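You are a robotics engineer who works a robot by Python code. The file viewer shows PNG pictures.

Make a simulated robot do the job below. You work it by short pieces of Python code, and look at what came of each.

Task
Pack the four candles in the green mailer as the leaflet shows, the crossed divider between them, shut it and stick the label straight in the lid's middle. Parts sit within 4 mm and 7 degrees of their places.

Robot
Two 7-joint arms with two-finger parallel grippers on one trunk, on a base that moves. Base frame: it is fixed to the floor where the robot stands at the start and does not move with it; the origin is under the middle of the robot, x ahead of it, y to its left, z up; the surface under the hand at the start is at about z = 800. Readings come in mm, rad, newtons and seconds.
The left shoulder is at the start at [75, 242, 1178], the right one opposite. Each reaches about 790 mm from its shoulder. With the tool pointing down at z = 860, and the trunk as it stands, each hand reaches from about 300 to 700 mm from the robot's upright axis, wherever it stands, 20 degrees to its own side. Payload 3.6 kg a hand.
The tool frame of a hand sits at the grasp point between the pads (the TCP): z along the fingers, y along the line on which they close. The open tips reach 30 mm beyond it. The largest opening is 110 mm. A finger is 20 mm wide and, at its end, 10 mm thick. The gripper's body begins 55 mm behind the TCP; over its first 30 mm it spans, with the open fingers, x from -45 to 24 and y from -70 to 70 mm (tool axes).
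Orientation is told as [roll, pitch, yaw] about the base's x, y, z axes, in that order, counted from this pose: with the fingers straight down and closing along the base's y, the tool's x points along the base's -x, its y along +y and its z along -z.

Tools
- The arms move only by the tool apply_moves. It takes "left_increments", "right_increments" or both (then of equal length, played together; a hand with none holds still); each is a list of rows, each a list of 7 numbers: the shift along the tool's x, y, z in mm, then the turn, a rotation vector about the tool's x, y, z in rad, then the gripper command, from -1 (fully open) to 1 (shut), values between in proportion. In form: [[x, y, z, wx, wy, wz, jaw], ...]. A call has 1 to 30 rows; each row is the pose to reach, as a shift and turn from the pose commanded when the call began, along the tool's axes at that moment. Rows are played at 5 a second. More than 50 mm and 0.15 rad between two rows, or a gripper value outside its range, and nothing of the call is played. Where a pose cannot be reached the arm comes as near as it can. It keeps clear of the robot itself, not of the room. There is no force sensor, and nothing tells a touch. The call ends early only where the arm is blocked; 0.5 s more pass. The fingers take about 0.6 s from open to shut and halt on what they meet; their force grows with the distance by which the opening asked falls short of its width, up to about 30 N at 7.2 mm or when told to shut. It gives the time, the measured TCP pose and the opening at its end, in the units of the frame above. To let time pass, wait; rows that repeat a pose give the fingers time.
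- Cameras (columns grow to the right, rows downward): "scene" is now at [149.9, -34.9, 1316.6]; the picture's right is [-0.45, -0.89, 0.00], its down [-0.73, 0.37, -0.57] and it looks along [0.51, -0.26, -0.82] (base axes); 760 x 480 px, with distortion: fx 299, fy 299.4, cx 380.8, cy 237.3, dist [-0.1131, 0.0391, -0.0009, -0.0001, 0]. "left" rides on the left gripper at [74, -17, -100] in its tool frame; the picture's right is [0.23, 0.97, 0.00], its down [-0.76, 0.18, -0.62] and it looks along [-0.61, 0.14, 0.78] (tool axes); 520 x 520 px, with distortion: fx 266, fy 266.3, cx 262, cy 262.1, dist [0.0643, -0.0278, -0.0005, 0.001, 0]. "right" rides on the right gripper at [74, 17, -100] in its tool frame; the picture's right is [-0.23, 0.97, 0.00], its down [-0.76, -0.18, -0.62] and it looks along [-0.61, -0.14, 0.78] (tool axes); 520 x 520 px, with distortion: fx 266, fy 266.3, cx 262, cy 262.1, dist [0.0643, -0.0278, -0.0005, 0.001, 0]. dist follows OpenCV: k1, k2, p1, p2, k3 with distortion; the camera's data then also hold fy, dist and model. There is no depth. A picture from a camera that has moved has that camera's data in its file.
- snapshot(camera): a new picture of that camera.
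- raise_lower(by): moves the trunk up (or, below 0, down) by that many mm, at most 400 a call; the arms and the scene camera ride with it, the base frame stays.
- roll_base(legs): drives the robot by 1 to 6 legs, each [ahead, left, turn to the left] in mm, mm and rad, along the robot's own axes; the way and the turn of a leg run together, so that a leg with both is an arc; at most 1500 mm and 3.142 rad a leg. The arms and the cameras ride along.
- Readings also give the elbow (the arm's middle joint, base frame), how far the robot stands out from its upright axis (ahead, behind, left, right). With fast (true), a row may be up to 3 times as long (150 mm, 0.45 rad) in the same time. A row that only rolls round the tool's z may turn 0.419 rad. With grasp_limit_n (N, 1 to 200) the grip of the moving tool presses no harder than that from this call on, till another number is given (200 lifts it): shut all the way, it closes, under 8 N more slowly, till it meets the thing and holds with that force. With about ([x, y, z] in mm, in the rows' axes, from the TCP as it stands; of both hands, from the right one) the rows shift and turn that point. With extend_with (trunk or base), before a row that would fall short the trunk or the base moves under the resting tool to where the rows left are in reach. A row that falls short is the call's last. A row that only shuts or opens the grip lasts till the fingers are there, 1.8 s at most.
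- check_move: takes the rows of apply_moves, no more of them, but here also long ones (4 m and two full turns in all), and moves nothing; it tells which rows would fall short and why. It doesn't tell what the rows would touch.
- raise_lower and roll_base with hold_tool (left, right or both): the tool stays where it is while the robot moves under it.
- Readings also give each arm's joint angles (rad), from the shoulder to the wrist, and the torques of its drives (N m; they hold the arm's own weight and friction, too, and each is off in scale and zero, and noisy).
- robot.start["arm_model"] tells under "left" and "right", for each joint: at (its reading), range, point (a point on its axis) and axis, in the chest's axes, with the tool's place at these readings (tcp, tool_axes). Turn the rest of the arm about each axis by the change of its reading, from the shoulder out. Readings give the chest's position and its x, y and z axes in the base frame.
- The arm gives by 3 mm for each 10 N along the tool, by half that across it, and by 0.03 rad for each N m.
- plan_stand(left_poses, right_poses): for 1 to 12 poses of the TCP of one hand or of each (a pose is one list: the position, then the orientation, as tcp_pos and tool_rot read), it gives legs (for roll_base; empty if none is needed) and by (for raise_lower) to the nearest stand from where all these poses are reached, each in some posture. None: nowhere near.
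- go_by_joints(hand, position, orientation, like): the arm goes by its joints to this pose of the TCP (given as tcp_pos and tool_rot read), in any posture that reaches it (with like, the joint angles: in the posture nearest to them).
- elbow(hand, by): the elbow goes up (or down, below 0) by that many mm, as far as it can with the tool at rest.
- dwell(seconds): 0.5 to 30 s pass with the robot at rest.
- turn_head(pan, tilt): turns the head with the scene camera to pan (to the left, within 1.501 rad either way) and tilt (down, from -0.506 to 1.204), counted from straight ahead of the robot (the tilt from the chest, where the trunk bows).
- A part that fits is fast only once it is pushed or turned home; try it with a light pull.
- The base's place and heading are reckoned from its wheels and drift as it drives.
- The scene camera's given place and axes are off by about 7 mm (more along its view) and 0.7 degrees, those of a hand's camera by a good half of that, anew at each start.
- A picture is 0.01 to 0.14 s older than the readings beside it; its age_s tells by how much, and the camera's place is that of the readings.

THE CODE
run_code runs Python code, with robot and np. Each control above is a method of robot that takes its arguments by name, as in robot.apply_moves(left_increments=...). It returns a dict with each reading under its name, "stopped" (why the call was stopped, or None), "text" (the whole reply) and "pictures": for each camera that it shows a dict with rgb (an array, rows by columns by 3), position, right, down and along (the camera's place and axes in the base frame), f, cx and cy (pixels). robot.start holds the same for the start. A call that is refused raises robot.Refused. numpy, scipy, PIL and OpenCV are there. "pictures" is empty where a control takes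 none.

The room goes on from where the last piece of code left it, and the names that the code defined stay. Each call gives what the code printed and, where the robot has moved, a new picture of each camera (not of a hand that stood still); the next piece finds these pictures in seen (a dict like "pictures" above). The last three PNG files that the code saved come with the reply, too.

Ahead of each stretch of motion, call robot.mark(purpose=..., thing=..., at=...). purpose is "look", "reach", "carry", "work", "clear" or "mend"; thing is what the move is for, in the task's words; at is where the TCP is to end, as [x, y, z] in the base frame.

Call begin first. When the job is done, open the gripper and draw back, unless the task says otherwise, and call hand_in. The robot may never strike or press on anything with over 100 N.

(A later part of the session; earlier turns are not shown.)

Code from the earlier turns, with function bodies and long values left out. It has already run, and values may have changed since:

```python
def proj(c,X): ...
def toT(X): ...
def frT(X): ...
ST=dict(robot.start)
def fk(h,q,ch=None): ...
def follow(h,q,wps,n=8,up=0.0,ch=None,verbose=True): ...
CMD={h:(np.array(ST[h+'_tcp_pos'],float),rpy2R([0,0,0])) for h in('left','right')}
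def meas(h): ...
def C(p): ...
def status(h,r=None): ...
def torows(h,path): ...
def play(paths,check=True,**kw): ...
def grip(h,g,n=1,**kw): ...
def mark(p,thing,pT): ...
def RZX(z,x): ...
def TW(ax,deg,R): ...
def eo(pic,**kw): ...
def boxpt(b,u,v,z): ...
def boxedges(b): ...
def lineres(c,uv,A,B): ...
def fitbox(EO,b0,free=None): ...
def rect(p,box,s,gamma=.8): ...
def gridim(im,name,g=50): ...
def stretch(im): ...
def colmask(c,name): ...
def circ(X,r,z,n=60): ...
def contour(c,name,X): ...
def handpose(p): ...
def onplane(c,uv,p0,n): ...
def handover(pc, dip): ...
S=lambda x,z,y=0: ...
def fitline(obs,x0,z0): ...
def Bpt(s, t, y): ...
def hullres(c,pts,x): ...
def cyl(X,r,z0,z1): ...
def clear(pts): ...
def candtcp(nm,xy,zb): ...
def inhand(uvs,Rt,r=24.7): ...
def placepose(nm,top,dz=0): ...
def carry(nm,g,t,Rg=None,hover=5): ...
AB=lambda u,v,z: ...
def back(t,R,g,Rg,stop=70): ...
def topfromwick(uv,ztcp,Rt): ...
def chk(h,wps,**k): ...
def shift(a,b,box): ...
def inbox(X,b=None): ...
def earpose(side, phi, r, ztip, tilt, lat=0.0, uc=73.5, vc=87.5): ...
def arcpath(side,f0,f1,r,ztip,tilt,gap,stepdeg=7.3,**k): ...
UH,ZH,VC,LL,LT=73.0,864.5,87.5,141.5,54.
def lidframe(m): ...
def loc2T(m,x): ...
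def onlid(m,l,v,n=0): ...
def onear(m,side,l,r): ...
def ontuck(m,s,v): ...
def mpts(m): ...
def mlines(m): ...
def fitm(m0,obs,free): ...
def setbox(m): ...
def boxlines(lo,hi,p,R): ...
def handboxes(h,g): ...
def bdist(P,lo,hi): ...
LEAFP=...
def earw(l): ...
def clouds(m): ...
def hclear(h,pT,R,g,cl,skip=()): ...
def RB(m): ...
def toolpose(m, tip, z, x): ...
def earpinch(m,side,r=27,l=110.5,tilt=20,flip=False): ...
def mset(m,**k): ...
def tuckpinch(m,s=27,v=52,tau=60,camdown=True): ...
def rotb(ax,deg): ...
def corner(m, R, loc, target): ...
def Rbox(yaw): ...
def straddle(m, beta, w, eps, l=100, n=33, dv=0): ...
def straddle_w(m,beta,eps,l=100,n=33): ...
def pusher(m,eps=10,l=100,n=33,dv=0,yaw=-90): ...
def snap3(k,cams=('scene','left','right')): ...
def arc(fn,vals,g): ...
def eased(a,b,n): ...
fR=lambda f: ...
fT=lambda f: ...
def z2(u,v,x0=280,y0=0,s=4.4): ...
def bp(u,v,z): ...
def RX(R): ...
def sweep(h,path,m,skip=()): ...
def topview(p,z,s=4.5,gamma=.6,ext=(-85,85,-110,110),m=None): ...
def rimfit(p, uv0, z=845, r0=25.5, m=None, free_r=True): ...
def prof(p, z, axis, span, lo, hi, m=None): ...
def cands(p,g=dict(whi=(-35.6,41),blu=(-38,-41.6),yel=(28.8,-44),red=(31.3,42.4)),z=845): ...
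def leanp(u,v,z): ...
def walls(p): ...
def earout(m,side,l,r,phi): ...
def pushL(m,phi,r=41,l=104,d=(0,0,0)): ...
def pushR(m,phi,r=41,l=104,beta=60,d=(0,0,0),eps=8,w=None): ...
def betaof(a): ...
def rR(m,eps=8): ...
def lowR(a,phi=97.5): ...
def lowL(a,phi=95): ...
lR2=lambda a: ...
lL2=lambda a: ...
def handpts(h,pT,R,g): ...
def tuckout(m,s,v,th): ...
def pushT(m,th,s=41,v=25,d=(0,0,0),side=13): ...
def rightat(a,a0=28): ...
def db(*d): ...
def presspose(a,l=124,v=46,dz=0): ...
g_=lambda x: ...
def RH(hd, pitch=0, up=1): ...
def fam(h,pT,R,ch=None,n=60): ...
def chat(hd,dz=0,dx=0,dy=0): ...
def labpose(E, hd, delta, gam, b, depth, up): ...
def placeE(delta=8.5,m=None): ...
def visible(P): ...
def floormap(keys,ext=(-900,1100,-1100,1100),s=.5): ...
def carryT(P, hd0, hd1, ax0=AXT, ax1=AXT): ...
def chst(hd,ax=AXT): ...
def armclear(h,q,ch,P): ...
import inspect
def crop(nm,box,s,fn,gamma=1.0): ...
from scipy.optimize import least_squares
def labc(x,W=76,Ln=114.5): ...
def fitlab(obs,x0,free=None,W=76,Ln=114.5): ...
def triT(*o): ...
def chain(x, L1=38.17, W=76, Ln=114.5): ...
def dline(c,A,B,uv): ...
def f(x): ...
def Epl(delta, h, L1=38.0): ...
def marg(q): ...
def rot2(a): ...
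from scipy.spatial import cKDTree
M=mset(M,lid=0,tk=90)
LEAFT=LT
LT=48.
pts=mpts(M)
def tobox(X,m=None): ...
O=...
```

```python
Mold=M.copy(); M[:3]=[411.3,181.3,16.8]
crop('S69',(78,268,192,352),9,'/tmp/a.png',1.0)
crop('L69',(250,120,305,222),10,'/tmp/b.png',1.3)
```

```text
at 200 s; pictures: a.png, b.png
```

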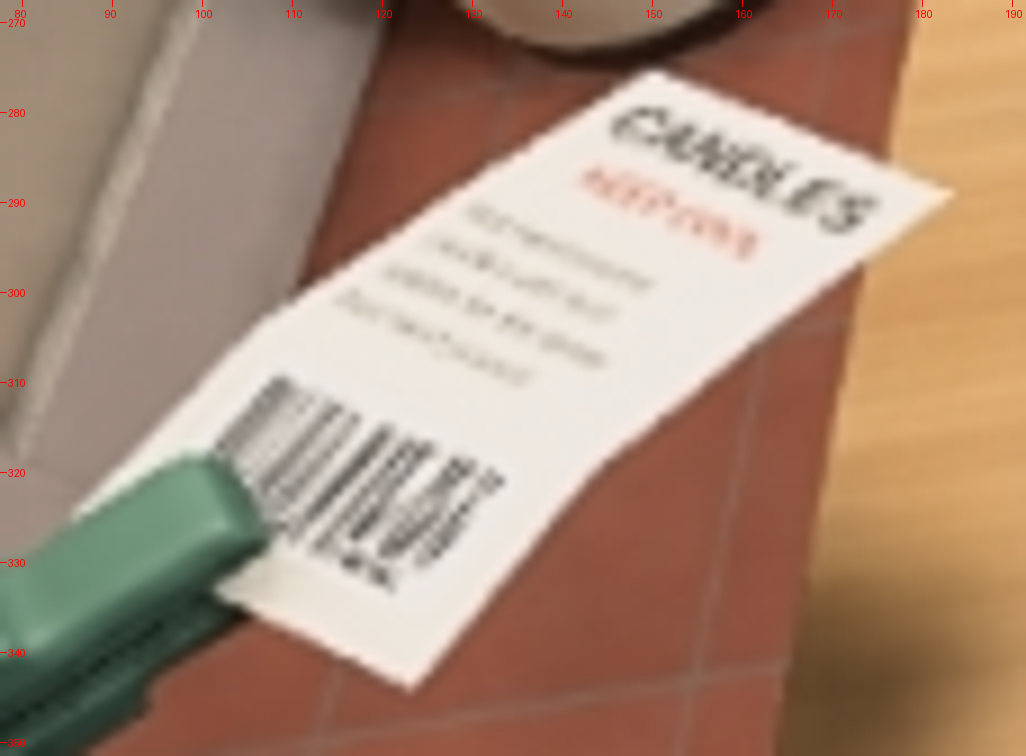

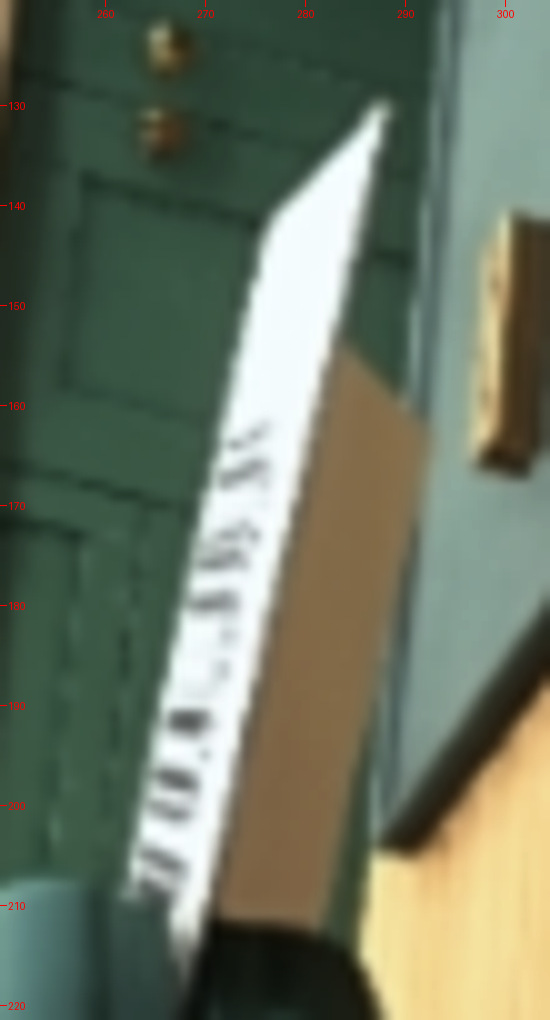

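```python
from scipy.ndimage import map_coordinates, gaussian_filter1d
def edgepts(nm,A,B,n=12,half=3.0,t0=0.1,t1=0.9,chan=None,sign=0):
    im=C(nm)['rgb'].astype(float); g=im.mean(2) if chan is None else im@np.array(chan,float)
    A=np.array(A,float);B=np.array(B,float); t=(B-A)/np.linalg.norm(B-A); nn=np.array([-t[1],t[0]]); out=[]
    ss=np.arange(-half,half+.01,.1)
    for u in np.linspace(t0,t1,n):
        p=A+(B-A)*u
        pr=np.mean([map_coordinates(g,[(p[1]+k*t[1]+ss*nn[1]),(p[0]+k*t[0]+ss*nn[0])],order=3) for k in (-1,0,1)],0)
        dg=np.gradient(gaussian_filter1d(pr,4,mode='nearest')); dg=np.abs(dg) if sign==0 else sign*dg
        i=dg.argmax(); w=np.clip(dg-dg[i]*.5,0,None); w[np.abs(ss-ss[i])>1.5]=0
        out.append(p+nn*(w@ss)/w.sum())
    return np.array(out)
B_=(0,0,1)
E1=edgepts('S69',(106,303.5),(150,274.8),16,chan=B_,t0=.04,t1=.95)
E2=edgepts('S69',(144,319.6),(183.8,289),16,chan=B_,t0=.04,t1=.95)
for E in (E1,E2):
    t=(E[-1]-E[0])/np.linalg.norm(E[-1]-E[0]); print(((E-E[0])@np.array([-t[1],t[0]])).round(2))
eds=[('S69','kL','jL',E1[:7]),('S69','jL','fL',E1[9:]),('S69','kR','jR',E2[:7]),('S69','jR','fR',E2[9:]),
('S69','nL','kL',edgepts('S69',(88,322),(106,303.5),6,chan=B_,t0=.2,t1=.85,half=2)),('S69','nR','kR',edgepts('S69',(123,344.3),(144,319.6),8,chan=B_)),
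('S69','nL','nR',edgepts('S69',(107,336),(123,344.3),5,chan=B_)),('S69','fL','fR',edgepts('S69',(150,274.8),(183.8,289),8,chan=B_)),
('L69','nR','nL',edgepts('L69',(288.4,129),(283,153),5,chan=B_,t0=.25)),('L69','nR','nL',edgepts('L69',(283,153),(270.4,211),6,chan=B_)),
('L69','nR','kR',edgepts('L69',(288,129),(276.4,141),4,chan=B_,t0=.25,t1=.8,half=2)),('L69','kR','kL',edgepts('L69',(276.4,141),(262,207),8,chan=B_,half=1.5)),
('L69','fR','fL',edgepts('L69',(292.5,162.5),(281.3,212),8,chan=(1,-1,0))),('L69','jR','fR',edgepts('L69',(283.5,153.5),(292.5,162.5),3,chan=(1,-1,0),t0=.3,t1=.7,half=2))]
def dl(c,A,B,uvs):
    pts=proj(c,np.array([frT(A+(B-A)*t) for t in np.linspace(-.1,1.1,13)])); o=[]
    for uv in uvs:
        dd=np.linalg.norm(pts-uv,axis=1); i=min(max(dd.argmin(),1),11)
        t=pts[i+1]-pts[i-1]; t/=np.linalg.norm(t); e=uv-pts[i]; o.append(t[0]*e[1]-t[1]*e[0])
    return np.array(o)
def f2(x):
    P=chain(x[:8],L1=x[8]); return np.concatenate([dl(C(n),P[a],P[b],uv) for n,a,b,uv in eds])
s=least_squares(f2,[260,345,988,-31,2,0,18,3,38]); print(s.x,np.abs(s.fun).max(),s.fun.std())
P=chain(s.x[:8],L1=s.x[8]); print({k:P[k] for k in 'nkjf'})
i=0
for n,a,b,uv in eds: print(n,a,b,s.fun[i:i+len(uv)].round(1)); i+=len(uv)
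pm,Rm=meas('left')[:2]
print('tool',{k:Rm.T@(frT(P[k])-pm) for k in ('n','k','j','f','nL','nR')})
```

```text
[ 0.    0.09 -0.1  -0.04 -0.14 -0.06 -0.25 -0.42 -0.37 -0.48 -0.21 -0.23 -0.15 -0.02  0.   -0.  ]
[ 0.    0.03 -0.05 -0.   -0.1  -0.21 -0.33 -0.44 -0.45 -0.39 -0.42 -0.39 -0.31 -0.12 -0.16  0.  ]
[256.713 345.91  987.377 -30.908   2.633   0.572  20.785   0.242  39.397] 0.8949395611576083 0.264384360981891
{'n': array([256.713, 345.91 , 987.377]), 'k': array([290.48 , 325.695, 985.567]), 'j': array([320.113, 308.109, 970.643]), 'f': array([349.693, 290.557, 955.573])}
S69 kL jL [0.4 0.5 0.3 0.3 0.2 0.3 0.1]
S69 jL fL [-0.1  0.2  0.2  0.3  0.4  0.4  0.4]
S69 kR jR [0.3 0.3 0.3 0.3 0.3 0.2 0.1]
S69 jR fR [0.1 0.1 0.1 0.2 0.5 0.4 0.6]
S69 nL kL [0.3 0.2 0.2 0.3 0.2 0.2]
S69 nR kR [0.2 0.2 0.2 0.1 0.2 0.2 0.1 0.3]
S69 nL nR [-0.2 -0.3 -0.1 -0.1  0. ]
S69 fL fR [0.2 0.1 0.1 0.  0.2 0.2 0.3 0.4]
L69 nR nL [-0.1 -0.1 -0.2 -0.1 -0.1]
L69 nR nL [0.3 0.2 0.5 0.3 0.5 0.3]
L69 nR kR [-0.9 -0.7 -0.6 -0.4]
L69 kR kL [0.  0.1 0.3 0.4 0.4 0.4 0.5 0.3]
L69 fR fL [0.2 0.  0.1 0.2 0.2 0.3 0.1 0.1]
L69 jR fR [0.9 0.7 0.5]
tool {'n': array([15.935,  1.168, 22.996]), 'k': array([-0.27 ,  0.974, 58.905]), 'j': array([-14.847,  14.126,  90.915]), 'f': array([-29.402,  27.427, 122.874]), 'nL': array([-18.7  ,   0.827,   7.365]), 'nR': array([50.569,  1.509, 38.628])}
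at 200 s; pictures: none, as the robot has not moved
```

```python
def axesT(R): return np.array([toT(R[:,i]) for i in range(3)]).T
def axesB(R): 
    A=axesT(R); A[:2]=rot2(-np.radians(M[2]))@A[:2]; return A
print(axesB(Rbox(90))); print(axesB(Rbox(0))); print(axesB(rotb('y',-25)@Rbox(90))); print(axesB(meas('right')[1]))
# grip model: tab frame in tool axes
aT=np.array([-0.411,0,0.912]); aT/=np.linalg.norm(aT); nT=np.array([0,-1.,0]); lT=np.cross(nT,aT)
KT=np.array([-0.27,0,58.9]); L1=39.2; L2=114.5-L1
ZL=863.3
def leftpose(Kb,delta,yaw=0.,roll=0.):
    # Kb: hinge middle in box coords (u,v,z); tab nose-down by delta
    h=np.radians(M[2]+yaw); dl_=np.radians(delta)
    a=np.array([np.cos(h)*np.cos(dl_),np.sin(h)*np.cos(dl_),-np.sin(dl_)]); l=np.array([-np.sin(h),np.cos(h),0]); n=np.cross(a,l)
    r_=np.radians(roll); l=l*np.cos(r_)+n*np.sin(r_); n=np.cross(a,l)
    RT_=np.array([a,l,n]).T@np.array([aT,lT,nT])
    K=np.array([*(M[:2]+rot2(np.radians(M[2]))@np.array(Kb[:2])),Kb[2]])
    Rb=np.array([frT(RT_[:,i]) for i in range(3)]).T
    return K-RT_@KT, Rb
UF=57.25+0.3
def lay(phi,delta,dz=0): 
    p=np.radians(phi); return leftpose((UF-L2*np.cos(p),0,ZL+0.4+L2*np.sin(p)+dz),delta)
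H0=lay(29,9,16); LF=lay(0,30)
print(H0,LF,np.linalg.det(LF[1]))
AX3=toT([*ST['robot x, y, heading'][:2],0]); HD3=24+np.degrees(ST['robot x, y, heading'][2]); ch3=chst(HD3,AX3)
ql=np.array(ST['left_joint angles']); qr=np.array(ST['right_joint angles'])
q=follow('left',ql,[H0,lay(29,9),lay(15,20),LF],ch=ch3)
hlF=handpts('left',LF[0],LF[1],0); hlH=handpts('left',H0[0],H0[1],0); TF=cKDTree(hlF); TH=cKDTree(hlH)
print('left min z',hlF[:,2].min())
for yaw in (90,120,150,180,-90):
  for ly,lx in ((0,0),(-12,0),(0,15),(0,-15),(10,0)):
    R=rotb('x',lx)@rotb('y',ly)@Rbox(yaw)
    Pn=corner(M,R,(0,0,30),(19,0,ZL))
    try:
        q=follow('right',qr,[(Pn[0]+[0,0,120],R),Pn],ch=ch3,verbose=False)
        e=np.linalg.norm(toT(fk('right',q,ch3)[0])-Pn[0])
        hp=handpts('right',Pn[0],R,0)
        print(yaw,ly,lx,q.round(2),'err',round(e,1),'leaf',armclear('right',q,ch3,LEAFP),LEAFT.query(hp)[0].min().round(),'left',TF.query(hp)[0].min().round())
    except Exception as e: print(yaw,ly,lx,e)
```

```text
[[ 0.125 -0.992  0.   ]
 [-0.992 -0.125  0.   ]
 [ 0.     0.    -1.   ]]
[[-0.992 -0.125  0.   ]
 [-0.125  0.992  0.   ]
 [ 0.     0.    -1.   ]]
[[ 0.125 -0.899  0.419]
 [-0.992 -0.114  0.053]
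 [-0.    -0.423 -0.906]]
[[-0.994  0.107  0.004]
 [ 0.107  0.994 -0.001]
 [-0.004 -0.001 -1.   ]]
(array([345.543, 186.469, 924.624]), array([[-0.517, -0.155,  0.842],
       [-0.854,  0.02 , -0.52 ],
       [ 0.064, -0.988, -0.143]])) (array([342.772, 185.632, 890.605]), array([[-0.467, -0.496,  0.732],
       [-0.86 ,  0.063, -0.507],
       [ 0.205, -0.866, -0.456]])) 1.0000000000000002
  [345.543 186.469 924.624] [ 0.6   0.74 -1.44  1.96  1.9   1.03 -0.02] elb [   4.03   438.261 1043.007] [535, 450, 256, 218, 242] min 256 err 0.0
  [345.543 186.469 908.624] [ 0.58  0.72 -1.44  1.9   1.85  1.02  0.04] elb [   3.203  433.067 1037.71 ] [532, 445, 250, 214, 246] min 250 err 0.0
  [341.434 185.228 901.593] [ 0.65  0.75 -1.47  1.98  2.17  1.01 -0.08] elb [  12.55   442.997 1050.995] [535, 451, 257, 218, 241] min 251 err 0.0
  [342.772 185.632 890.605] [ 0.74  0.76 -1.51  1.99  2.45  1.   -0.14] elb [  27.036  448.971 1064.038] [535, 452, 258, 218, 229] min 257 err 0.0
left min z 863.9808729190336
90 0 0 [ 1.3  -0.38 -1.56  0.39  1.77 -1.57 -0.35] err 0.3 leaf [180, 107, 89, 160] 73.0 left 36.0
90 -12 0 [ 1.27 -0.17 -1.58  0.9   1.48 -1.53 -0.01] err 0.0 leaf [142, 89, 74, 150] 54.0 left 28.0
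90 0 15 [ 1.21 -0.11 -1.37  0.79  1.69 -1.46 -0.35] err 0.0 leaf [132, 66, 34, 109] 46.0 left 38.0
90 0 -15 [ 1.29 -0.38 -1.57  0.52  1.64 -1.75 -0.12] err 20.8 leaf [179, 113, 104, 172] 100.0 left 34.0
90 10 0 [ 1.32 -0.38 -1.57  0.32  1.94 -1.64 -0.41] err 16.8 leaf [181, 106, 82, 150] 93.0 left 39.0
120 0 0 [ 1.3  -0.38 -1.55  0.39  1.76 -1.57 -0.87] err 0.3 leaf [180, 107, 89, 160] 95.0 left 38.0
120 -12 0 [ 1.23 -0.17 -1.5   0.9   1.42 -1.57 -0.54] err 0.0 leaf [140, 88, 73, 150] 78.0 left 33.0
120 0 15 [ 1.18 -0.12 -1.3   0.79  1.63 -1.5  -0.87] err 0.0 leaf [132, 66, 32, 110] 57.0 left 40.0
120 0 -15 [ 1.29 -0.38 -1.57  0.52  1.64 -1.75 -0.64] err 20.8 leaf [179, 113, 104, 172] 132.0 left 36.0
120 10 0 [ 1.32 -0.38 -1.57  0.32  1.94 -1.64 -0.93] err 16.8 leaf [181, 106, 82, 150] 117.0 left 41.0
150 0 0 [ 1.3  -0.38 -1.54  0.39  1.75 -1.58 -1.39] err 0.3 leaf [179, 107, 88, 161] 111.0 left 44.0
150 -12 0 [ 1.19 -0.18 -1.42  0.9   1.36 -1.61 -1.08] err 0.0 leaf [140, 87, 73, 150] 92.0 left 38.0
150 0 15 [ 1.15 -0.12 -1.23  0.79  1.58 -1.53 -1.39] err 0.0 leaf [132, 66, 31, 110] 63.0 left 46.0
150 0 -15 [ 1.29 -0.38 -1.57  0.52  1.64 -1.75 -1.16] err 20.8 leaf [179, 113, 104, 172] 134.0 left 42.0
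150 10 0 [ 1.32 -0.38 -1.57  0.32  1.94 -1.64 -1.46] err 16.8 leaf [181, 106, 82, 150] 122.0 left 47.0
180 0 0 [ 1.68 -0.03 -2.54  1.31  2.84 -0.    2.98] err 45.7 leaf [192, 117, 2, 11] 97.0 left 39.0
180 -12 0 [ 1.68 -0.04 -2.55  1.35  2.84  0.15  2.98] err 35.2 leaf [193, 117, 4, 10] 86.0 left 34.0
180 0 15 [ 1.59  0.07 -2.39  1.28  2.84 -0.07  2.98] err 35.1 leaf [167, 94, 3, 18] 46.0 left 40.0
180 0 -15 [ 1.65 -0.07 -2.55  1.18  2.84 -0.16  2.98] err 49.3 leaf [187, 114, 3, 32] 134.0 left 39.0
180 10 0 [ 1.62  0.   -2.46  1.19  2.84 -0.22  2.98] err 50.4 leaf [175, 103, 1, 30] 111.0 left 42.0
-90 0 0 [ 1.32 -0.38 -1.63  0.39  1.84 -1.55  2.79] err 0.3 leaf [180, 108, 90, 160] 97.0 left 36.0
-90 -12 0 [ 1.66 -0.35 -2.43  0.9   2.21 -0.97  2.98] err 0.0 leaf [211, 152, 116, 150] 86.0 left 28.0
-90 0 15 [ 1.45 -0.13 -1.97  0.79  2.19 -1.14  2.68] err 0.0 leaf [156, 97, 56, 109] 46.0 left 38.0
-90 0 -15 [ 1.3  -0.38 -1.6   0.5   1.68 -1.72  2.98] err 19.9 leaf [179, 113, 103, 170] 140.0 left 34.0
-90 10 0 [ 1.32 -0.38 -1.57  0.32  1.94 -1.64  2.73] err 16.7 leaf [181, 106, 82, 150] 111.0 left 39.0
at 200 s; pictures: none, as the robot has not moved
```

```python
for yaw in (70,90,115):
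  for ly,lx in ((-15,0),(-20,0),(-20,-8),(-25,-8),(-25,-15),(-30,-15),(-15,-8)):
    Pn=corner(M,rotb('x',lx)@rotb('y',ly)@Rbox(yaw),(0,0,30),(19,0,ZL)); R=Pn[1]
    q=follow('right',qr,[(Pn[0]+[0,0,120],R),Pn],ch=ch3,verbose=False)
    e=np.linalg.norm(toT(fk('right',q,ch3)[0])-Pn[0])
    hp=handpts('right',Pn[0],R,0)
    hb=hp[hp[:,2]>905]
    print(yaw,ly,lx,q.round(2),'err',round(e,1),'leaf',armclear('right',q,ch3,LEAFP),LEAFT.query(hp)[0].min().round(),'left',TF.query(hp)[0].min().round(),TF.query(hb)[0].min().round())
```

```text
70 -15 0 [ 1.3  -0.15 -1.68  0.97  1.47 -1.46  0.4 ] err 0.0 leaf [141, 91, 77, 148] 57.0 left 26.0 26.0
70 -20 0 [ 1.31 -0.12 -1.73  1.07  1.37 -1.43  0.51] err 0.0 leaf [138, 92, 80, 145] 54.0 left 17.0 17.0
70 -20 -8 [ 1.33 -0.23 -1.78  0.93  1.44 -1.54  0.5 ] err 0.0 leaf [154, 105, 98, 166] 71.0 left 12.0 12.0
70 -25 -8 [ 1.34 -0.21 -1.83  1.02  1.35 -1.52  0.6 ] err 0.0 leaf [151, 106, 99, 163] 68.0 left 5.0 5.0
70 -25 -15 [ 1.33 -0.31 -1.88  0.87  1.41 -1.6   0.56] err 0.0 leaf [166, 119, 115, 180] 80.0 left 4.0 4.0
70 -30 -15 [ 1.34 -0.29 -1.93  0.97  1.33 -1.59  0.66] err 0.0 leaf [162, 119, 116, 176] 76.0 left 3.0 3.0
70 -15 -8 [ 1.32 -0.27 -1.73  0.8   1.53 -1.56  0.39] err 0.0 leaf [160, 106, 98, 170] 75.0 left 22.0 22.0
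90 -15 0 [ 1.28 -0.15 -1.63  0.97  1.44 -1.49  0.05] err 0.0 leaf [139, 89, 76, 148] 52.0 left 24.0 24.0
90 -20 0 [ 1.29 -0.12 -1.68  1.07  1.34 -1.46  0.15] err 0.0 leaf [136, 90, 79, 145] 48.0 left 13.0 13.0
90 -20 -8 [ 1.3  -0.23 -1.73  0.93  1.4  -1.57  0.14] err 0.0 leaf [152, 104, 96, 166] 66.0 left 7.0 7.0
90 -25 -8 [ 1.31 -0.2  -1.78  1.02  1.32 -1.54  0.24] err 0.0 leaf [148, 104, 98, 163] 63.0 left 6.0 6.0
90 -25 -15 [ 1.3  -0.31 -1.83  0.87  1.37 -1.63  0.21] err 0.0 leaf [164, 117, 114, 180] 75.0 left 3.0 3.0
90 -30 -15 [ 1.31 -0.28 -1.88  0.97  1.3  -1.61  0.3 ] err 0.0 leaf [160, 117, 114, 176] 71.0 left 1.0 1.0
90 -15 -8 [ 1.29 -0.27 -1.68  0.8   1.48 -1.59  0.04] err 0.0 leaf [158, 105, 96, 170] 70.0 left 18.0 18.0
115 -15 0 [ 1.24 -0.15 -1.57  0.97  1.39 -1.53 -0.39] err 0.0 leaf [137, 88, 75, 148] 66.0 left 29.0 29.0
115 -20 0 [ 1.25 -0.11 -1.63  1.07  1.31 -1.49 -0.3 ] err 0.0 leaf [133, 89, 78, 145] 59.0 left 23.0 23.0
115 -20 -8 [ 1.26 -0.23 -1.67  0.93  1.35 -1.6  -0.3 ] err 0.0 leaf [149, 102, 95, 166] 77.0 left 14.0 14.0
115 -25 -8 [ 1.27 -0.2  -1.73  1.02  1.27 -1.58 -0.21] err 0.0 leaf [145, 102, 96, 163] 72.0 left 7.0 7.0
115 -25 -15 [ 1.27 -0.3  -1.76  0.87  1.31 -1.66 -0.24] err 0.0 leaf [161, 115, 112, 180] 89.0 left 1.0 1.0
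115 -30 -15 [ 1.28 -0.27 -1.82  0.97  1.25 -1.65 -0.15] err 0.0 leaf [157, 115, 112, 176] 84.0 left 2.0 2.0
115 -15 -8 [ 1.26 -0.27 -1.61  0.8   1.43 -1.63 -0.4 ] err 0.0 leaf [157, 103, 95, 170] 82.0 left 21.0 21.0
at 200 s; pictures: none, as the robot has not moved
```

```python
import cv2
polyR=np.array([(0,430),(45,348),(200,322),(215,270),(223,243),(233,240),(236,212),(262,205),(273,208),(278,232),(284,235),(293,308),(470,284),(520,330),(520,520),(0,520)],np.float32)
def camat(nm,h,pT,R,pm=None,Rm=None):
    c=dict(C(nm)); 
    if pm is None: pm,Rm=meas(h)[:2]
    Tm=R@Rm.T
    c['position']=frT(pT)+Tm@(np.array(c['position'])-pm)
    for k in ('right','down','along'): c[k]=Tm@np.array(c[k])
    return c
def b2T(u,v_,z): return np.array([*(M[:2]+rot2(np.radians(M[2]))@np.array([u,v_])),z])
keys={'hL':(72,87.5,ZL),'hR':(72,-87.5,ZL),'fL':(-70,87.5,ZL),'fR':(-70,-87.5,ZL),'lfL':(57.5,38,ZL+10),'lfR':(57.5,-38,ZL+10),'kL':(-10,38,ZL+45),'kR':(-10,-38,ZL+45),'kL0':(-18,38,ZL),'kR0':(-18,-38,ZL)}
for yaw in (110,135,155):
  Pn=corner(M,rotb('x',-4)@rotb('y',-14)@Rbox(yaw),(0,0,30),(19,0,ZL)); R=Pn[1]
  q=follow('right',qr,[(Pn[0]+[0,0,120],R),Pn],ch=ch3,verbose=False); hp=handpts('right',Pn[0],R,0)
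  print(yaw,q.round(2),'leaf',armclear('right',q,ch3,LEAFP),LEAFT.query(hp)[0].min().round(),'left',TF.query(hp)[0].min().round())
  for off in ((0,0,100),(20,-20,100),(30,-30,120),(0,-30,140)):
    pT=Pn[0]+b2T(*off)-b2T(0,0,0)
    c=camat('R69','right',pT,R); hp=handpts('right',pT,R,0)
    q=follow('right',qr,[(pT,R)],ch=ch3,verbose=False)
    o=[]
    for k,b in keys.items():
        uv=proj(c,frT(b2T(*b))); vis=(0<uv[0]<520 and 0<uv[1]<520 and cv2.pointPolygonTest(polyR,(float(uv[0]),float(uv[1])),False)<0)
        o.append(f"{k}{'' if vis else '!'}({uv[0]:.0f},{uv[1]:.0f})")
    print('  ',off,'leaf',LEAFT.query(hp)[0].min().round(),min(armclear('right',q,ch3,LEAFP)),'left',TH.query(hp)[0].min().round(),' '.join(o))
```

```text
110 [ 1.26 -0.21 -1.59  0.87  1.44 -1.58 -0.32] leaf [148, 95, 84, 160] 70.0 left 25.0
   (0, 0, 100) leaf 71.0 132 left 47.0 hL(222,245) hR(235,23) fL(356,278) fR(456,57) lfL(236,208) lfR(244,113) kL(304,243) kR(333,139) kL0(317,222) kR0(344,131)
   (20, -20, 100) leaf 66.0 126 left 69.0 hL!(238,264) hR(260,66) fL!(369,298) fR(471,100) lfL!(254,232) lfR(266,148) kL(322,270) kR(354,178) kL0(333,246) kR0(362,164)
   (30, -30, 120) leaf 77.0 137 left 90.0 hL!(250,264) hR(276,85) fL(373,295) fR(466,117) lfL!(267,234) lfR(280,158) kL(331,269) kR(362,186) kL0(340,247) kR0(367,172)
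   (0, -30, 140) leaf 73.0 149 left 84.0 hL!(232,250) hR(247,79) fL(345,278) fR(417,108) lfL!(245,220) lfR(253,147) kL(301,250) kR(322,171) kL0(312,232) kR0(333,160)
135 [ 1.23 -0.21 -1.52  0.87  1.38 -1.62 -0.77] leaf [147, 95, 84, 160] 95.0 left 30.0
   (0, 0, 100) leaf 101.0 127 left 48.0 hL(185,224) hR(290,25) fL(299,299) fR(442,154) lfL(217,195) lfR(265,111) kL!(275,254) kR(339,174) kL0(287,238) kR0(342,170)
   (20, -20, 100) leaf 88.0 121 left 71.0 hL(194,249) hR(295,76) fL!(302,320) fR(438,191) lfL(226,225) lfR(271,152) kL!(280,283) kR(341,214) kL0(291,264) kR0(344,204)
   (30, -30, 120) leaf 84.0 132 left 92.0 hL(205,253) hR(299,101) fL!(304,318) fR(427,202) lfL!(235,231) lfR(277,167) kL!(285,285) kR(340,224) kL0(294,267) kR0(342,212)
   (0, -30, 140) leaf 76.0 139 left 86.0 hL(189,232) hR(272,79) fL!(286,296) fR(396,178) lfL(216,208) lfR(253,144) kL!(262,258) kR(311,196) kL0!(274,244) kR0(317,189)
155 [ 1.2  -0.22 -1.47  0.87  1.34 -1.65 -1.12] leaf [146, 94, 83, 160] 106.0 left 33.0
   (0, 0, 100) leaf 104.0 123 left 51.0 hL(160,196) hR(326,49) fL!(253,303) fR(411,211) lfL(207,179) lfR(280,116) kL!(250,255) kR(332,200) kL0!(261,243) kR0(329,196)
   (20, -20, 100) leaf 92.0 118 left 74.0 hL(161,225) hR(317,96) fL!(250,324) fR(399,241) lfL(205,211) lfR(274,157) kL!(246,284) kR(323,237) kL0!(257,268) kR0(322,227)
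   (30, -30, 120) leaf 88.0 128 left 95.0 hL(169,232) hR(310,119) fL!(250,322) fR(386,247) lfL(210,220) lfR(272,172) kL!(247,287) kR(316,244) kL0!(257,271) kR0(316,234)
   (0, -30, 140) leaf 80.0 131 left 88.0 hL(157,205) hR(290,89) fL!(238,296) fR(367,218) lfL(196,191) lfR(254,142) kL!(231,254) kR(296,210) kL0!(243,244) kR0(299,205)
at 200 s; pictures: none, as the robot has not moved
```

```python
RP=rotb('x',-4)@rotb('y',-14)@Rbox(135)
PIN=corner(M,RP,(0,0,30),(19,0,ZL))
HOV=(PIN[0]+b2T(0,8,105)-b2T(0,0,0),PIN[1])
H0=lay(29,9,18)
from scipy.spatial.transform import Rotation as Rot, Slerp
def slerp(A,B,t): return Slerp([0,1],Rot.from_matrix([A,B]))(t).as_matrix()
cR=(toT(CMD['right'][0]),CMD['right'][1]); cL=(toT(CMD['left'][0]),CMD['left'][1]); print(cR[0],cL[0])
N=22
def bez(a,b,c,t): return (1-t)**2*a+2*t*(1-t)*b+t*t*c
def sm(t): return t*t*(3-2*t)
def ez(t,a=0.18):
    # trapezoid easing
    vmax=1/(1-a)
    return vmax*t*t/(2*a) if t<a else (1-vmax*(1-t)**2/(2*a) if t>1-a else vmax*(t-a/2))
pr=[];pl=[]
for i in range(1,N+1):
    t=ez(i/N); pr.append((frT(bez(cR[0],np.array([385,190,1170.]),HOV[0],t)),slerp(cR[1],HOV[1],t),0))
    t=sm(min(i/16,1)); pl.append((frT(bez(cL[0],np.array([320,235,975.]),H0[0],t)),slerp(cL[1],H0[1],t),0))
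o=[]
for (p,R,g),(p2,R2,g2) in zip(pr,pl):
    hp=handpts('right',toT(p),R,0); hq=handpts('left',toT(p2),R2,0)
    o.append([LEAFT.query(hp)[0].min(),cKDTree(hq).query(hp)[0].min(),hq[:,2].min()])
print(np.array(o).T.round())
q=qr
for p,R,g in pr[2::4]: q=follow('right',q,[(toT(p),R)],ch=ch3)
print(robot.check_move(left_increments=torows('left',pl),right_increments=torows('right',pr))['text'][:400])
rows=np.array(torows('right',pr)); print(max(np.linalg.norm(Rot.from_matrix(a[1].T@b[1]).as_rotvec()) for a,b in zip(pr,pr[1:])))
```

```text
[ 317.9    -23.642 1165.9  ] [256.739 373.846 989.3  ]
[[113. 110. 106. 100.  94.  92.  93.  93.  96. 101. 107. 115. 124. 129. 127. 117. 110. 106. 106. 108. 110. 109.]
 [378. 362. 338. 306. 273. 242. 215. 191. 172. 157. 140. 128. 119. 114. 109.  99.  86.  73.  61.  53.  49.  48.]
 [937. 936. 935. 933. 930. 926. 922. 916. 911. 905. 899. 893. 888. 883. 881. 880. 880. 880. 880. 880. 880. 880.]]
  [ 326.225    2.442 1165.715] [ 2.04  0.45 -1.68  1.96  2.49 -1.84  1.97] elb [ 341.881 -282.722 1366.493] [316, 318, 314, 262, 282] min 314 err 0.0
  [ 352.731   79.048 1154.494] [ 1.91  0.19 -1.6   1.64  2.44 -2.02  1.5 ] elb [ 350.038 -197.231 1336.481] [287, 287, 291, 252, 253] min 287 err 0.0
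  [ 376.886  137.663 1125.809] [ 1.75 -0.01 -1.51  1.36  2.28 -2.17  0.96] elb [ 341.924 -134.187 1288.858] [244, 244, 247, 245, 220] min 244 err 0.0
  [ 397.849  175.695 1079.744] [ 1.56 -0.14 -1.41  1.17  1.98 -2.19  0.32] elb [ 325.812  -97.56  1234.319] [200, 195, 195, 228, 172] min 195 err 0.0
  [ 415.149  192.924 1018.389] [ 1.41 -0.19 -1.38  1.07  1.66 -2.01 -0.38] elb [ 312.35   -87.973 1188.861] [169, 148, 148, 197, 113] min 148 err 0.0
every row is in reach
0.1373328333213739
at 200 s; pictures: scene
```

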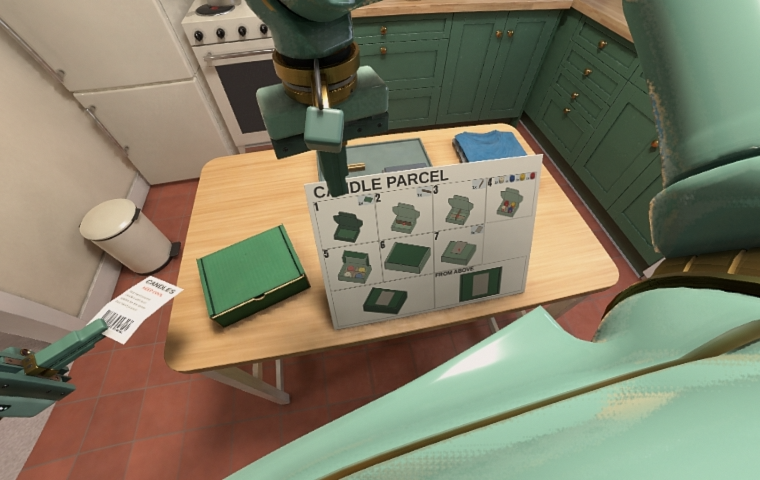

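```python
mark('carry','label',H0[0])
r=play({'left':pl,'right':pr})
status('left');status('right')
snap3(70)
```

```text
left t 204.8 tcp [347.411 185.437 924.5  ] err [ 1.868 -1.032 -2.124] [-0.882 -1.508 -4.249] gap 0.4 
   q [ 0.45  0.69 -1.25  1.96  1.94  0.92 -0.11] elb [ -19.582  428.26  1017.2  ] [539, 450, 257, 220, 243] chest [-32.1, 6.2, 1259.2] STOP: None
right t 204.8 tcp [419.435 193.312 995.1  ] err [-0.207 -0.984 -2.238] [0.64  0.548 0.864] gap 0.0 
   q [ 1.35 -0.15 -1.36  1.09  1.57 -1.97 -0.57] elb [ 312.105  -90.04  1169.9  ] [156, 130, 130, 186, 94] chest [-32.1, 6.2, 1259.2] STOP: None
left t 204.8 tcp [347.411 185.437 924.5  ] err [ 1.868 -1.032 -2.124] [-0.882 -1.508 -4.249] gap 0.4 
   q [ 0.45  0.69 -1.25  1.96  1.94  0.92 -0.11] elb [ -19.582  428.26  1017.2  ] [539, 450, 257, 220, 243] chest [-32.1, 6.2, 1259.2] STOP: None
right t 204.8 tcp [419.435 193.312 995.1  ] err [-0.207 -0.984 -2.238] [0.64  0.548 0.864] gap 0.0 
   q [ 1.35 -0.15 -1.36  1.09  1.57 -1.97 -0.57] elb [ 312.105  -90.04  1169.9  ] [156, 130, 130, 186, 94] chest [-32.1, 6.2, 1259.2] STOP: None
at 205 s; pictures: scene, right, left
```

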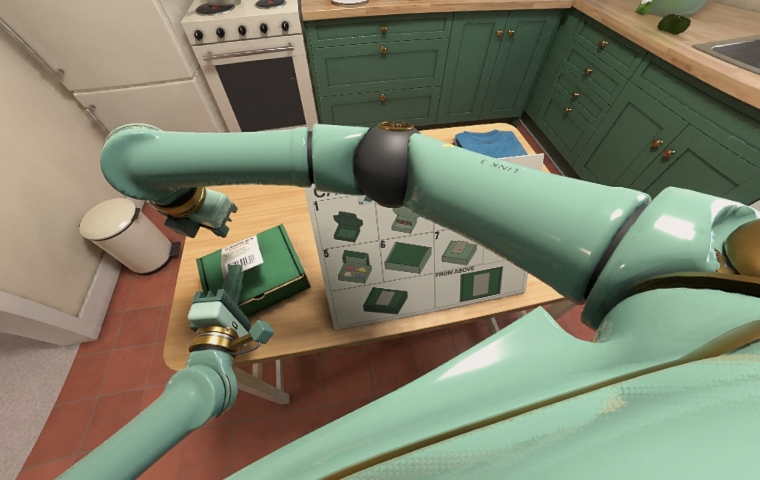

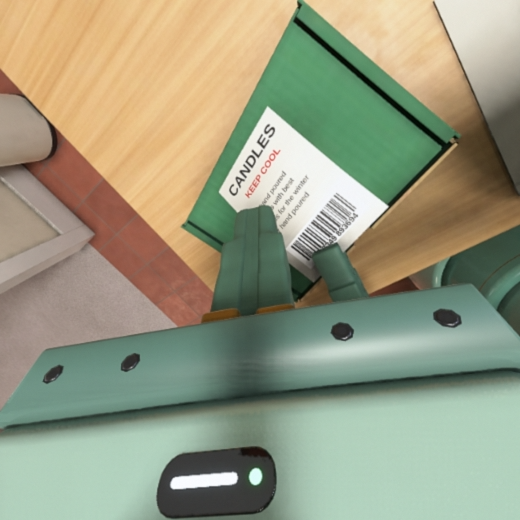

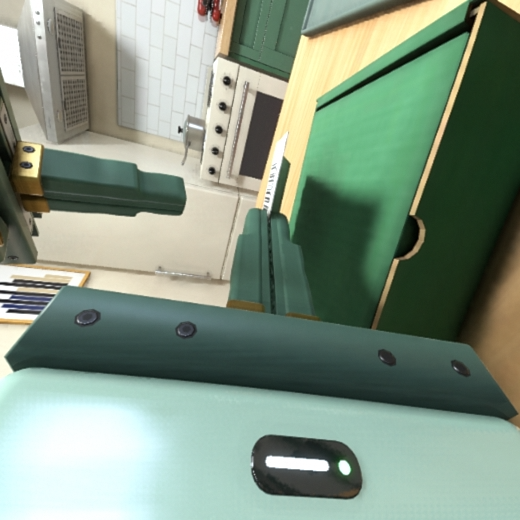

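```python
from PIL import ImageDraw
def labnow(th1=20.,h='left'):
    pm,Rm=meas('left')[:2]
    K=toT(pm+Rm@KT); a=toT(Rm@aT); n=toT(Rm@nT); l=toT(Rm@lT)
    E=K-a*L1; hd=np.degrees(np.arctan2(a[1],a[0])); pit=-np.degrees(np.arcsin(a[2])); rol=np.degrees(np.arcsin(l[2]/np.cos(np.radians(pit))))
    return np.array([*E,hd,pit,rol,th1,0])
def over(nm,box,s,fn,segs,gamma=0.8):
    im=crop(nm,box,s,fn,gamma); d=ImageDraw.Draw(im); c=C(nm)
    for A,B,col in segs:
        uv=proj(c,np.array([frT(A+(B-A)*t) for t in np.linspace(0,1,25)]))
        for u_,w_ in uv:
            x_,y_=(u_-box[0]+.5)*s,(w_-box[1]+.5)*s; d.ellipse([x_-1,y_-1,x_+1,y_+1],fill=col)
    im.save(fn)
def lidsegs(uh=72.3,uf=-70.3):
    c=[b2T(uh,87.5,ZL),b2T(uh,-87.5,ZL),b2T(uf,-87.5,ZL),b2T(uf,87.5,ZL)]
    return [(c[i],c[(i+1)%4],'yellow') for i in range(4)]
def labsegs(x):
    P=chain(x,L1=L1); return [(P[a],P[b],'red') for a,b in (('nL','nR'),('kL','kR'),('fL','fR'),('nL','kL'),('nR','kR'),('kL','fL'),('kR','fR'))]
x0=labnow(); print(x0, tobox(chain(x0,L1=L1)['k']), tobox(chain(x0,L1=L1)['f']))
over('R70',(170,0,470,315),4,'/tmp/a.png',lidsegs()+labsegs(x0))
over('L70',(250,0,520,340),3,'/tmp/b.png',lidsegs()+labsegs(x0))
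over('S70',(188,215,320,335),8,'/tmp/c.png',lidsegs()+labsegs(x0))
```

```text
[368.072 166.586 922.262  16.545   8.932  -0.074  20.      0.   ] [ -6.911  -1.764 916.176] [ 58.99   -2.091 879.749]
at 205 s; pictures: a.png, b.png, c.png
```

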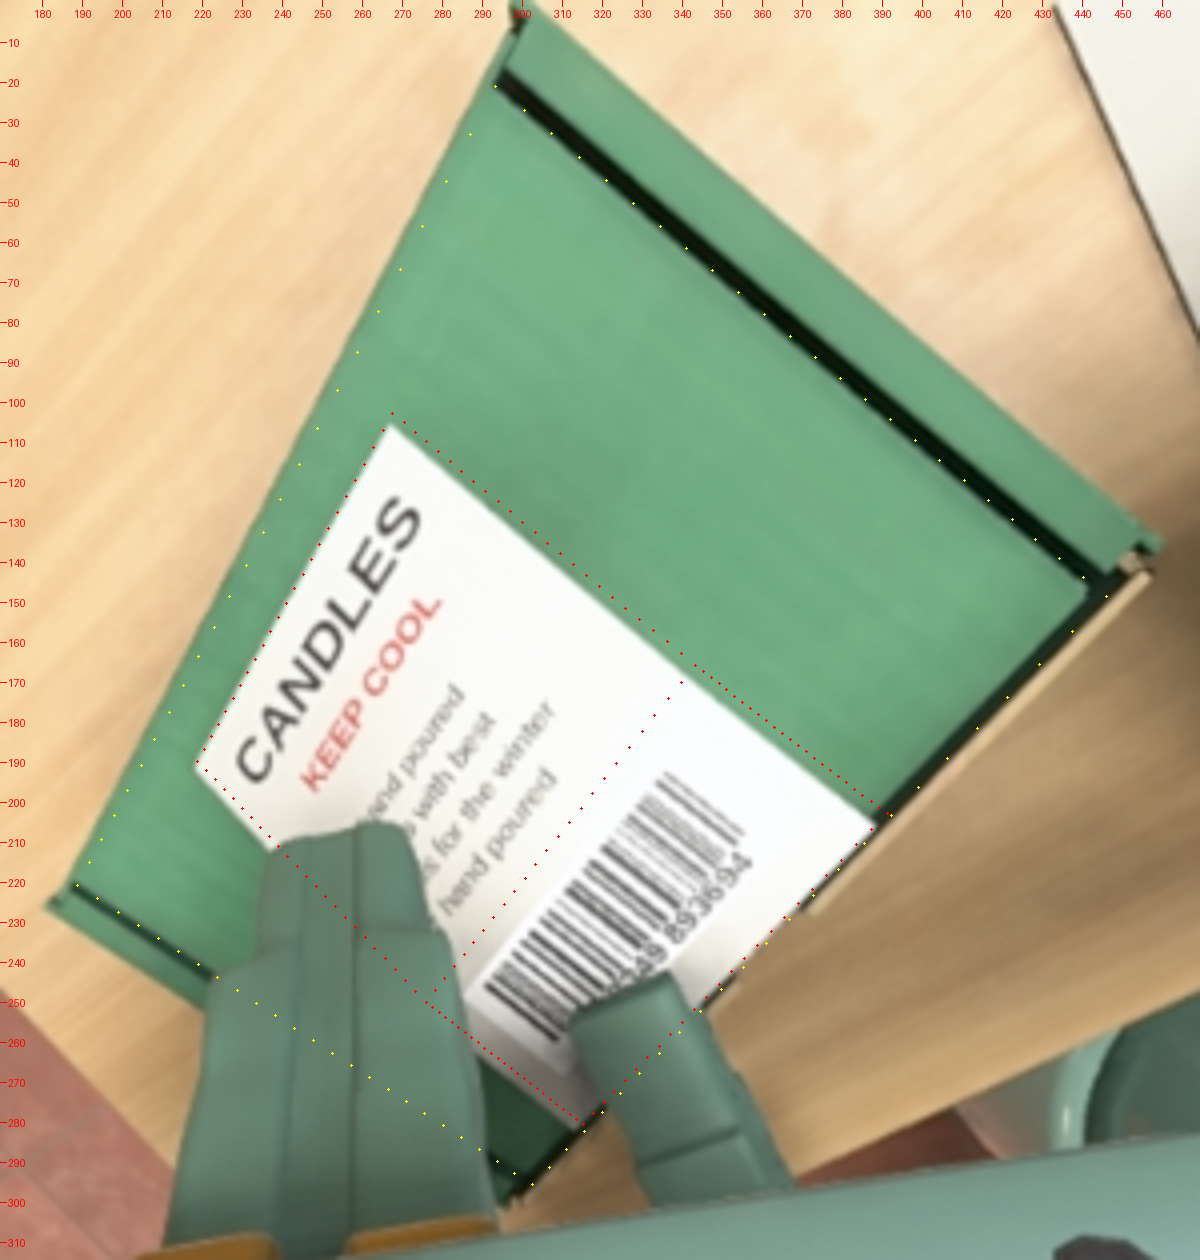

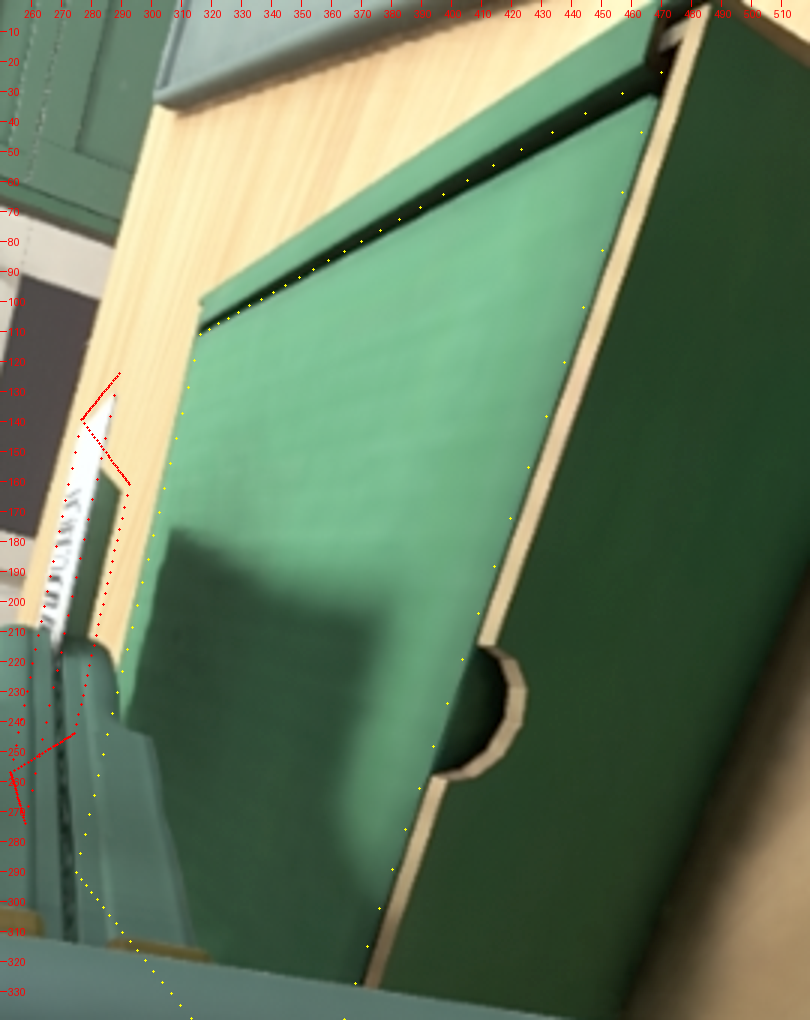

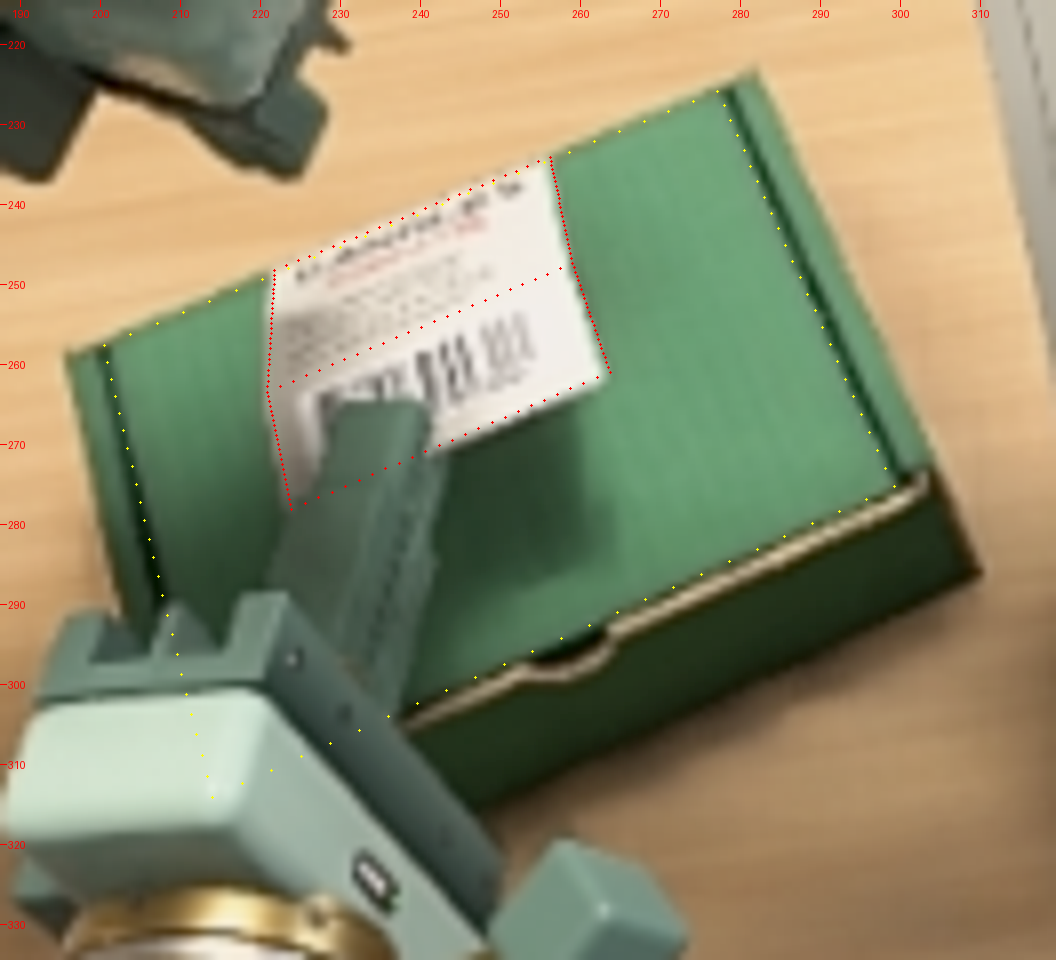

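```python
def lidpts(y):
    # y: du,dv,dyaw, z_hinge, z_front, length, halfwidth ; frame centred on the lid
    cen=b2T(y[0],y[1],0); a=np.radians(M[2]+y[2]); ua=np.array([np.cos(a),np.sin(a),0]); va=np.array([-np.sin(a),np.cos(a),0]); Z=np.array([0,0,1.])
    d=dict(hL=cen+ua*y[5]/2+va*y[6]+Z*y[3],hR=cen+ua*y[5]/2-va*y[6]+Z*y[3],qL=cen-ua*y[5]/2+va*y[6]+Z*y[4],qR=cen-ua*y[5]/2-va*y[6]+Z*y[4])
    d['cen']=cen+Z*(y[3]+y[4])/2; d['ua']=ua; d['va']=va
    return d
def pert(nm,z):
    c=dict(C(nm)); Tm=Rot.from_rotvec(np.radians(z[3:6])).as_matrix(); c['position']=np.array(c['position'])+z[:3]
    for k in ('right','down','along'): c[k]=Tm@np.array(c[k])
    return c
GR=(0,1,0); RR=(1,0,0)
e=edgepts
eds=[('R70','hL','hR',e('R70',(186.5,220),(293,20),14,chan=RR,t0=.04,t1=.96)),
('R70','hR','qR',e('R70',(293.5,21.5),(441,147),12,chan=GR,half=2,t0=.05,t1=.95)),
('R70','hL','qL',e('R70',(187.5,219.8),(222,241.8),6,chan=GR,half=1.3)),
('R70','qR','qL',e('R70',(441.5,149.5),(388.5,203),8,chan=GR,half=2)),
('R70','fL','fR',e('R70',(217.8,191.5),(266.5,105),10,chan=RR)),
('R70','fR','kR',e('R70',(266.5,105),(340,168),10,chan=RR)),
('R70','kR','nR',e('R70',(340,168),(388.8,205.7),8,chan=RR)),
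('R70','fL','kL',e('R70',(217.8,191.5),(236.5,212),5,chan=RR,t0=.2,t1=.8)),
('R70','kL','nL',e('R70',(288,263),(313.5,282),5,chan=RR,t0=.2,t1=.85)),
('R70','nR','nL',e('R70',(388.8,205.7),(346,249.5),8,chan=B_,half=2)),
('R70','kR','kL',e('R70',(339,168.5),(283,243),8,chan=B_,half=3,t0=.1,t1=.7)),
('L70','hL','hR',e('L70',(289,220),(315.3,111),10,chan=RR)),
('L70','hR','qR',e('L70',(315.3,111.5),(466,32),12,chan=GR,half=2,t0=.1,t1=.95)),
('L70','nR','nL',e('L70',(282.5,156),(270.4,211),6,chan=B_,half=2)),
('L70','nR','kR',e('L70',(288,129),(276.4,141),4,chan=B_,t0=.25,t1=.8,half=2)),
('L70','kR','kL',e('L70',(276.4,141),(262,207),8,chan=B_,half=1.5)),
('L70','fR','fL',e('L70',(290,163),(279,211),8,chan=RR,half=2)),
('L70','kR','fR',e('L70',(283.5,155),(290,163),2,chan=RR,t0=.35,t1=.65,half=2)),
('S70','hL','hR',e('S70',(201,257.6),(220,250),4,chan=RR,half=2)),('S70','hL','hR',e('S70',(258,234.2),(277,226.3),4,chan=RR,half=2)),
('S70','hR','qR',e('S70',(278,226.5),(299.6,275),8,chan=GR,half=1.2,sign=1)),('S70','hL','qL',e('S70',(201.7,258.5),(208.7,289),6,chan=GR,half=1.2,sign=-1)),
('S70','fL','fR',e('S70',(221.7,248.5),(255.7,234.5),6,chan=B_,half=1.5)),('S70','fR','kR',e('S70',(255.7,234.5),(258.5,247.5),3,chan=RR,t0=.2,t1=.8,half=2)),('S70','kR','nR',e('S70',(258.5,247.5),(263.3,261.8),3,chan=RR,t0=.2,t1=.8,half=2)),
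('S70','nR','nL',e('S70',(263.3,261.8),(242,271),4,chan=RR,half=2)),('S70','fL','kL',e('S70',(221.7,248.5),(220.7,263),3,chan=RR,t0=.2,t1=.8,half=2)),('S70','kL','nL',e('S70',(220.7,263),(223.7,277),3,chan=RR,t0=.2,t1=.8,half=2))]
def joint(eds,x0,cams,y0=(1,0,0,863.5,862.5,141.5,87.5),pr=None):
    def ff(p):
        y=p[:7]; x=p[7:15]; L=p[15:18]; P=chain(x,L1=L[0],W=L[1],Ln=L[2]); P.update(lidpts(y))
        cs={n:pert(n,p[18+6*i:24+6*i]) for i,n in enumerate(cams)}
        r=[dl(cs[n],P[a],P[b],uv)/0.35 for n,a,b,uv in eds]
        pri=[p[18:]/np.tile([1.2,1.2,1.2,.25,.25,.25],len(cams)),[x[7]/2,(y[5]-141.5)/2,(y[6]-87.5)/1,(L[0]-38.5)/1.5,(L[1]-76)/1,(L[2]-114.5)/1,(x[4]-x0[4])/1.,(x[5]-x0[5])/.5,(y[3]-y[4]-1)/1.5]]
        return np.concatenate(r+[np.ravel(t) for t in pri])
    s=least_squares(ff,[*y0,*x0,38.5,76,114.5]+[0]*(6*len(cams)),loss='soft_l1')
    p=s.x; i=0
    for n,a,b,uv in eds:
        rr=s.fun[i:i+len(uv)]*.35; i+=len(uv)
        if np.abs(rr).max()>.6: print('  res',n,a,b,rr.round(1))
    y=p[:7]; x=p[7:15]; L=p[15:18]; P=chain(x,L1=L[0],W=L[1],Ln=L[2]); Q=lidpts(y)
    print('lid',y,'\nlabel',x,L,'\ncams',p[18:].reshape(-1,6))
    rel=lambda X:np.array([(X-Q['cen'])@Q['ua'],(X-Q['cen'])@Q['va'],X[2]-Q['cen'][2]])
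    print('rel',{k:rel(P[k]).round(1) for k in ('n','k','f','fL','fR')},'yaw',x[3]-M[2]-y[2])
    return p,P,Q
p70,P70,Q70=joint(eds,labnow(),['R70','L70','S70'])
print('kin',labnow(), chain(labnow(),L1=L1)['k'],P70['k'])
```

```text
res R70 kR kL [ 5.7  0.7 -0.1  1.  -0.2 -0.5 -0.3 -0.4]
  res S70 fL fR [ 0.9  1.  -0.3 -0.2 -0.2 -0.2]
lid [  3.525   0.703  -0.183 862.84  860.858 143.274  87.505] 
label [366.915 169.097 921.873  16.212   8.663   0.123  19.146   0.   ] [ 38.339  76.    113.999] 
cams [[-0.438  0.229  0.25   0.059 -0.107  0.026]
 [ 0.23  -0.358 -0.575 -0.026  0.179  0.017]
 [ 0.188  0.118  0.281  0.144 -0.008 -0.045]]
rel {'n': array([-49.5,   0.3,  60. ]), 'k': array([-11.6,   0. ,  54.2]), 'f': array([55.3, -0.4, 19. ]), 'fL': array([55.6, 37.6, 19. ]), 'fR': array([ 55. , -38.4,  18.9])} yaw -0.40515409834759464
kin [368.072 166.586 922.262  16.545   8.932  -0.074  20.      0.   ] [405.194 177.614 916.176] [403.31  179.678 916.099]
at 205 s; pictures: none, as the robot has not moved
```

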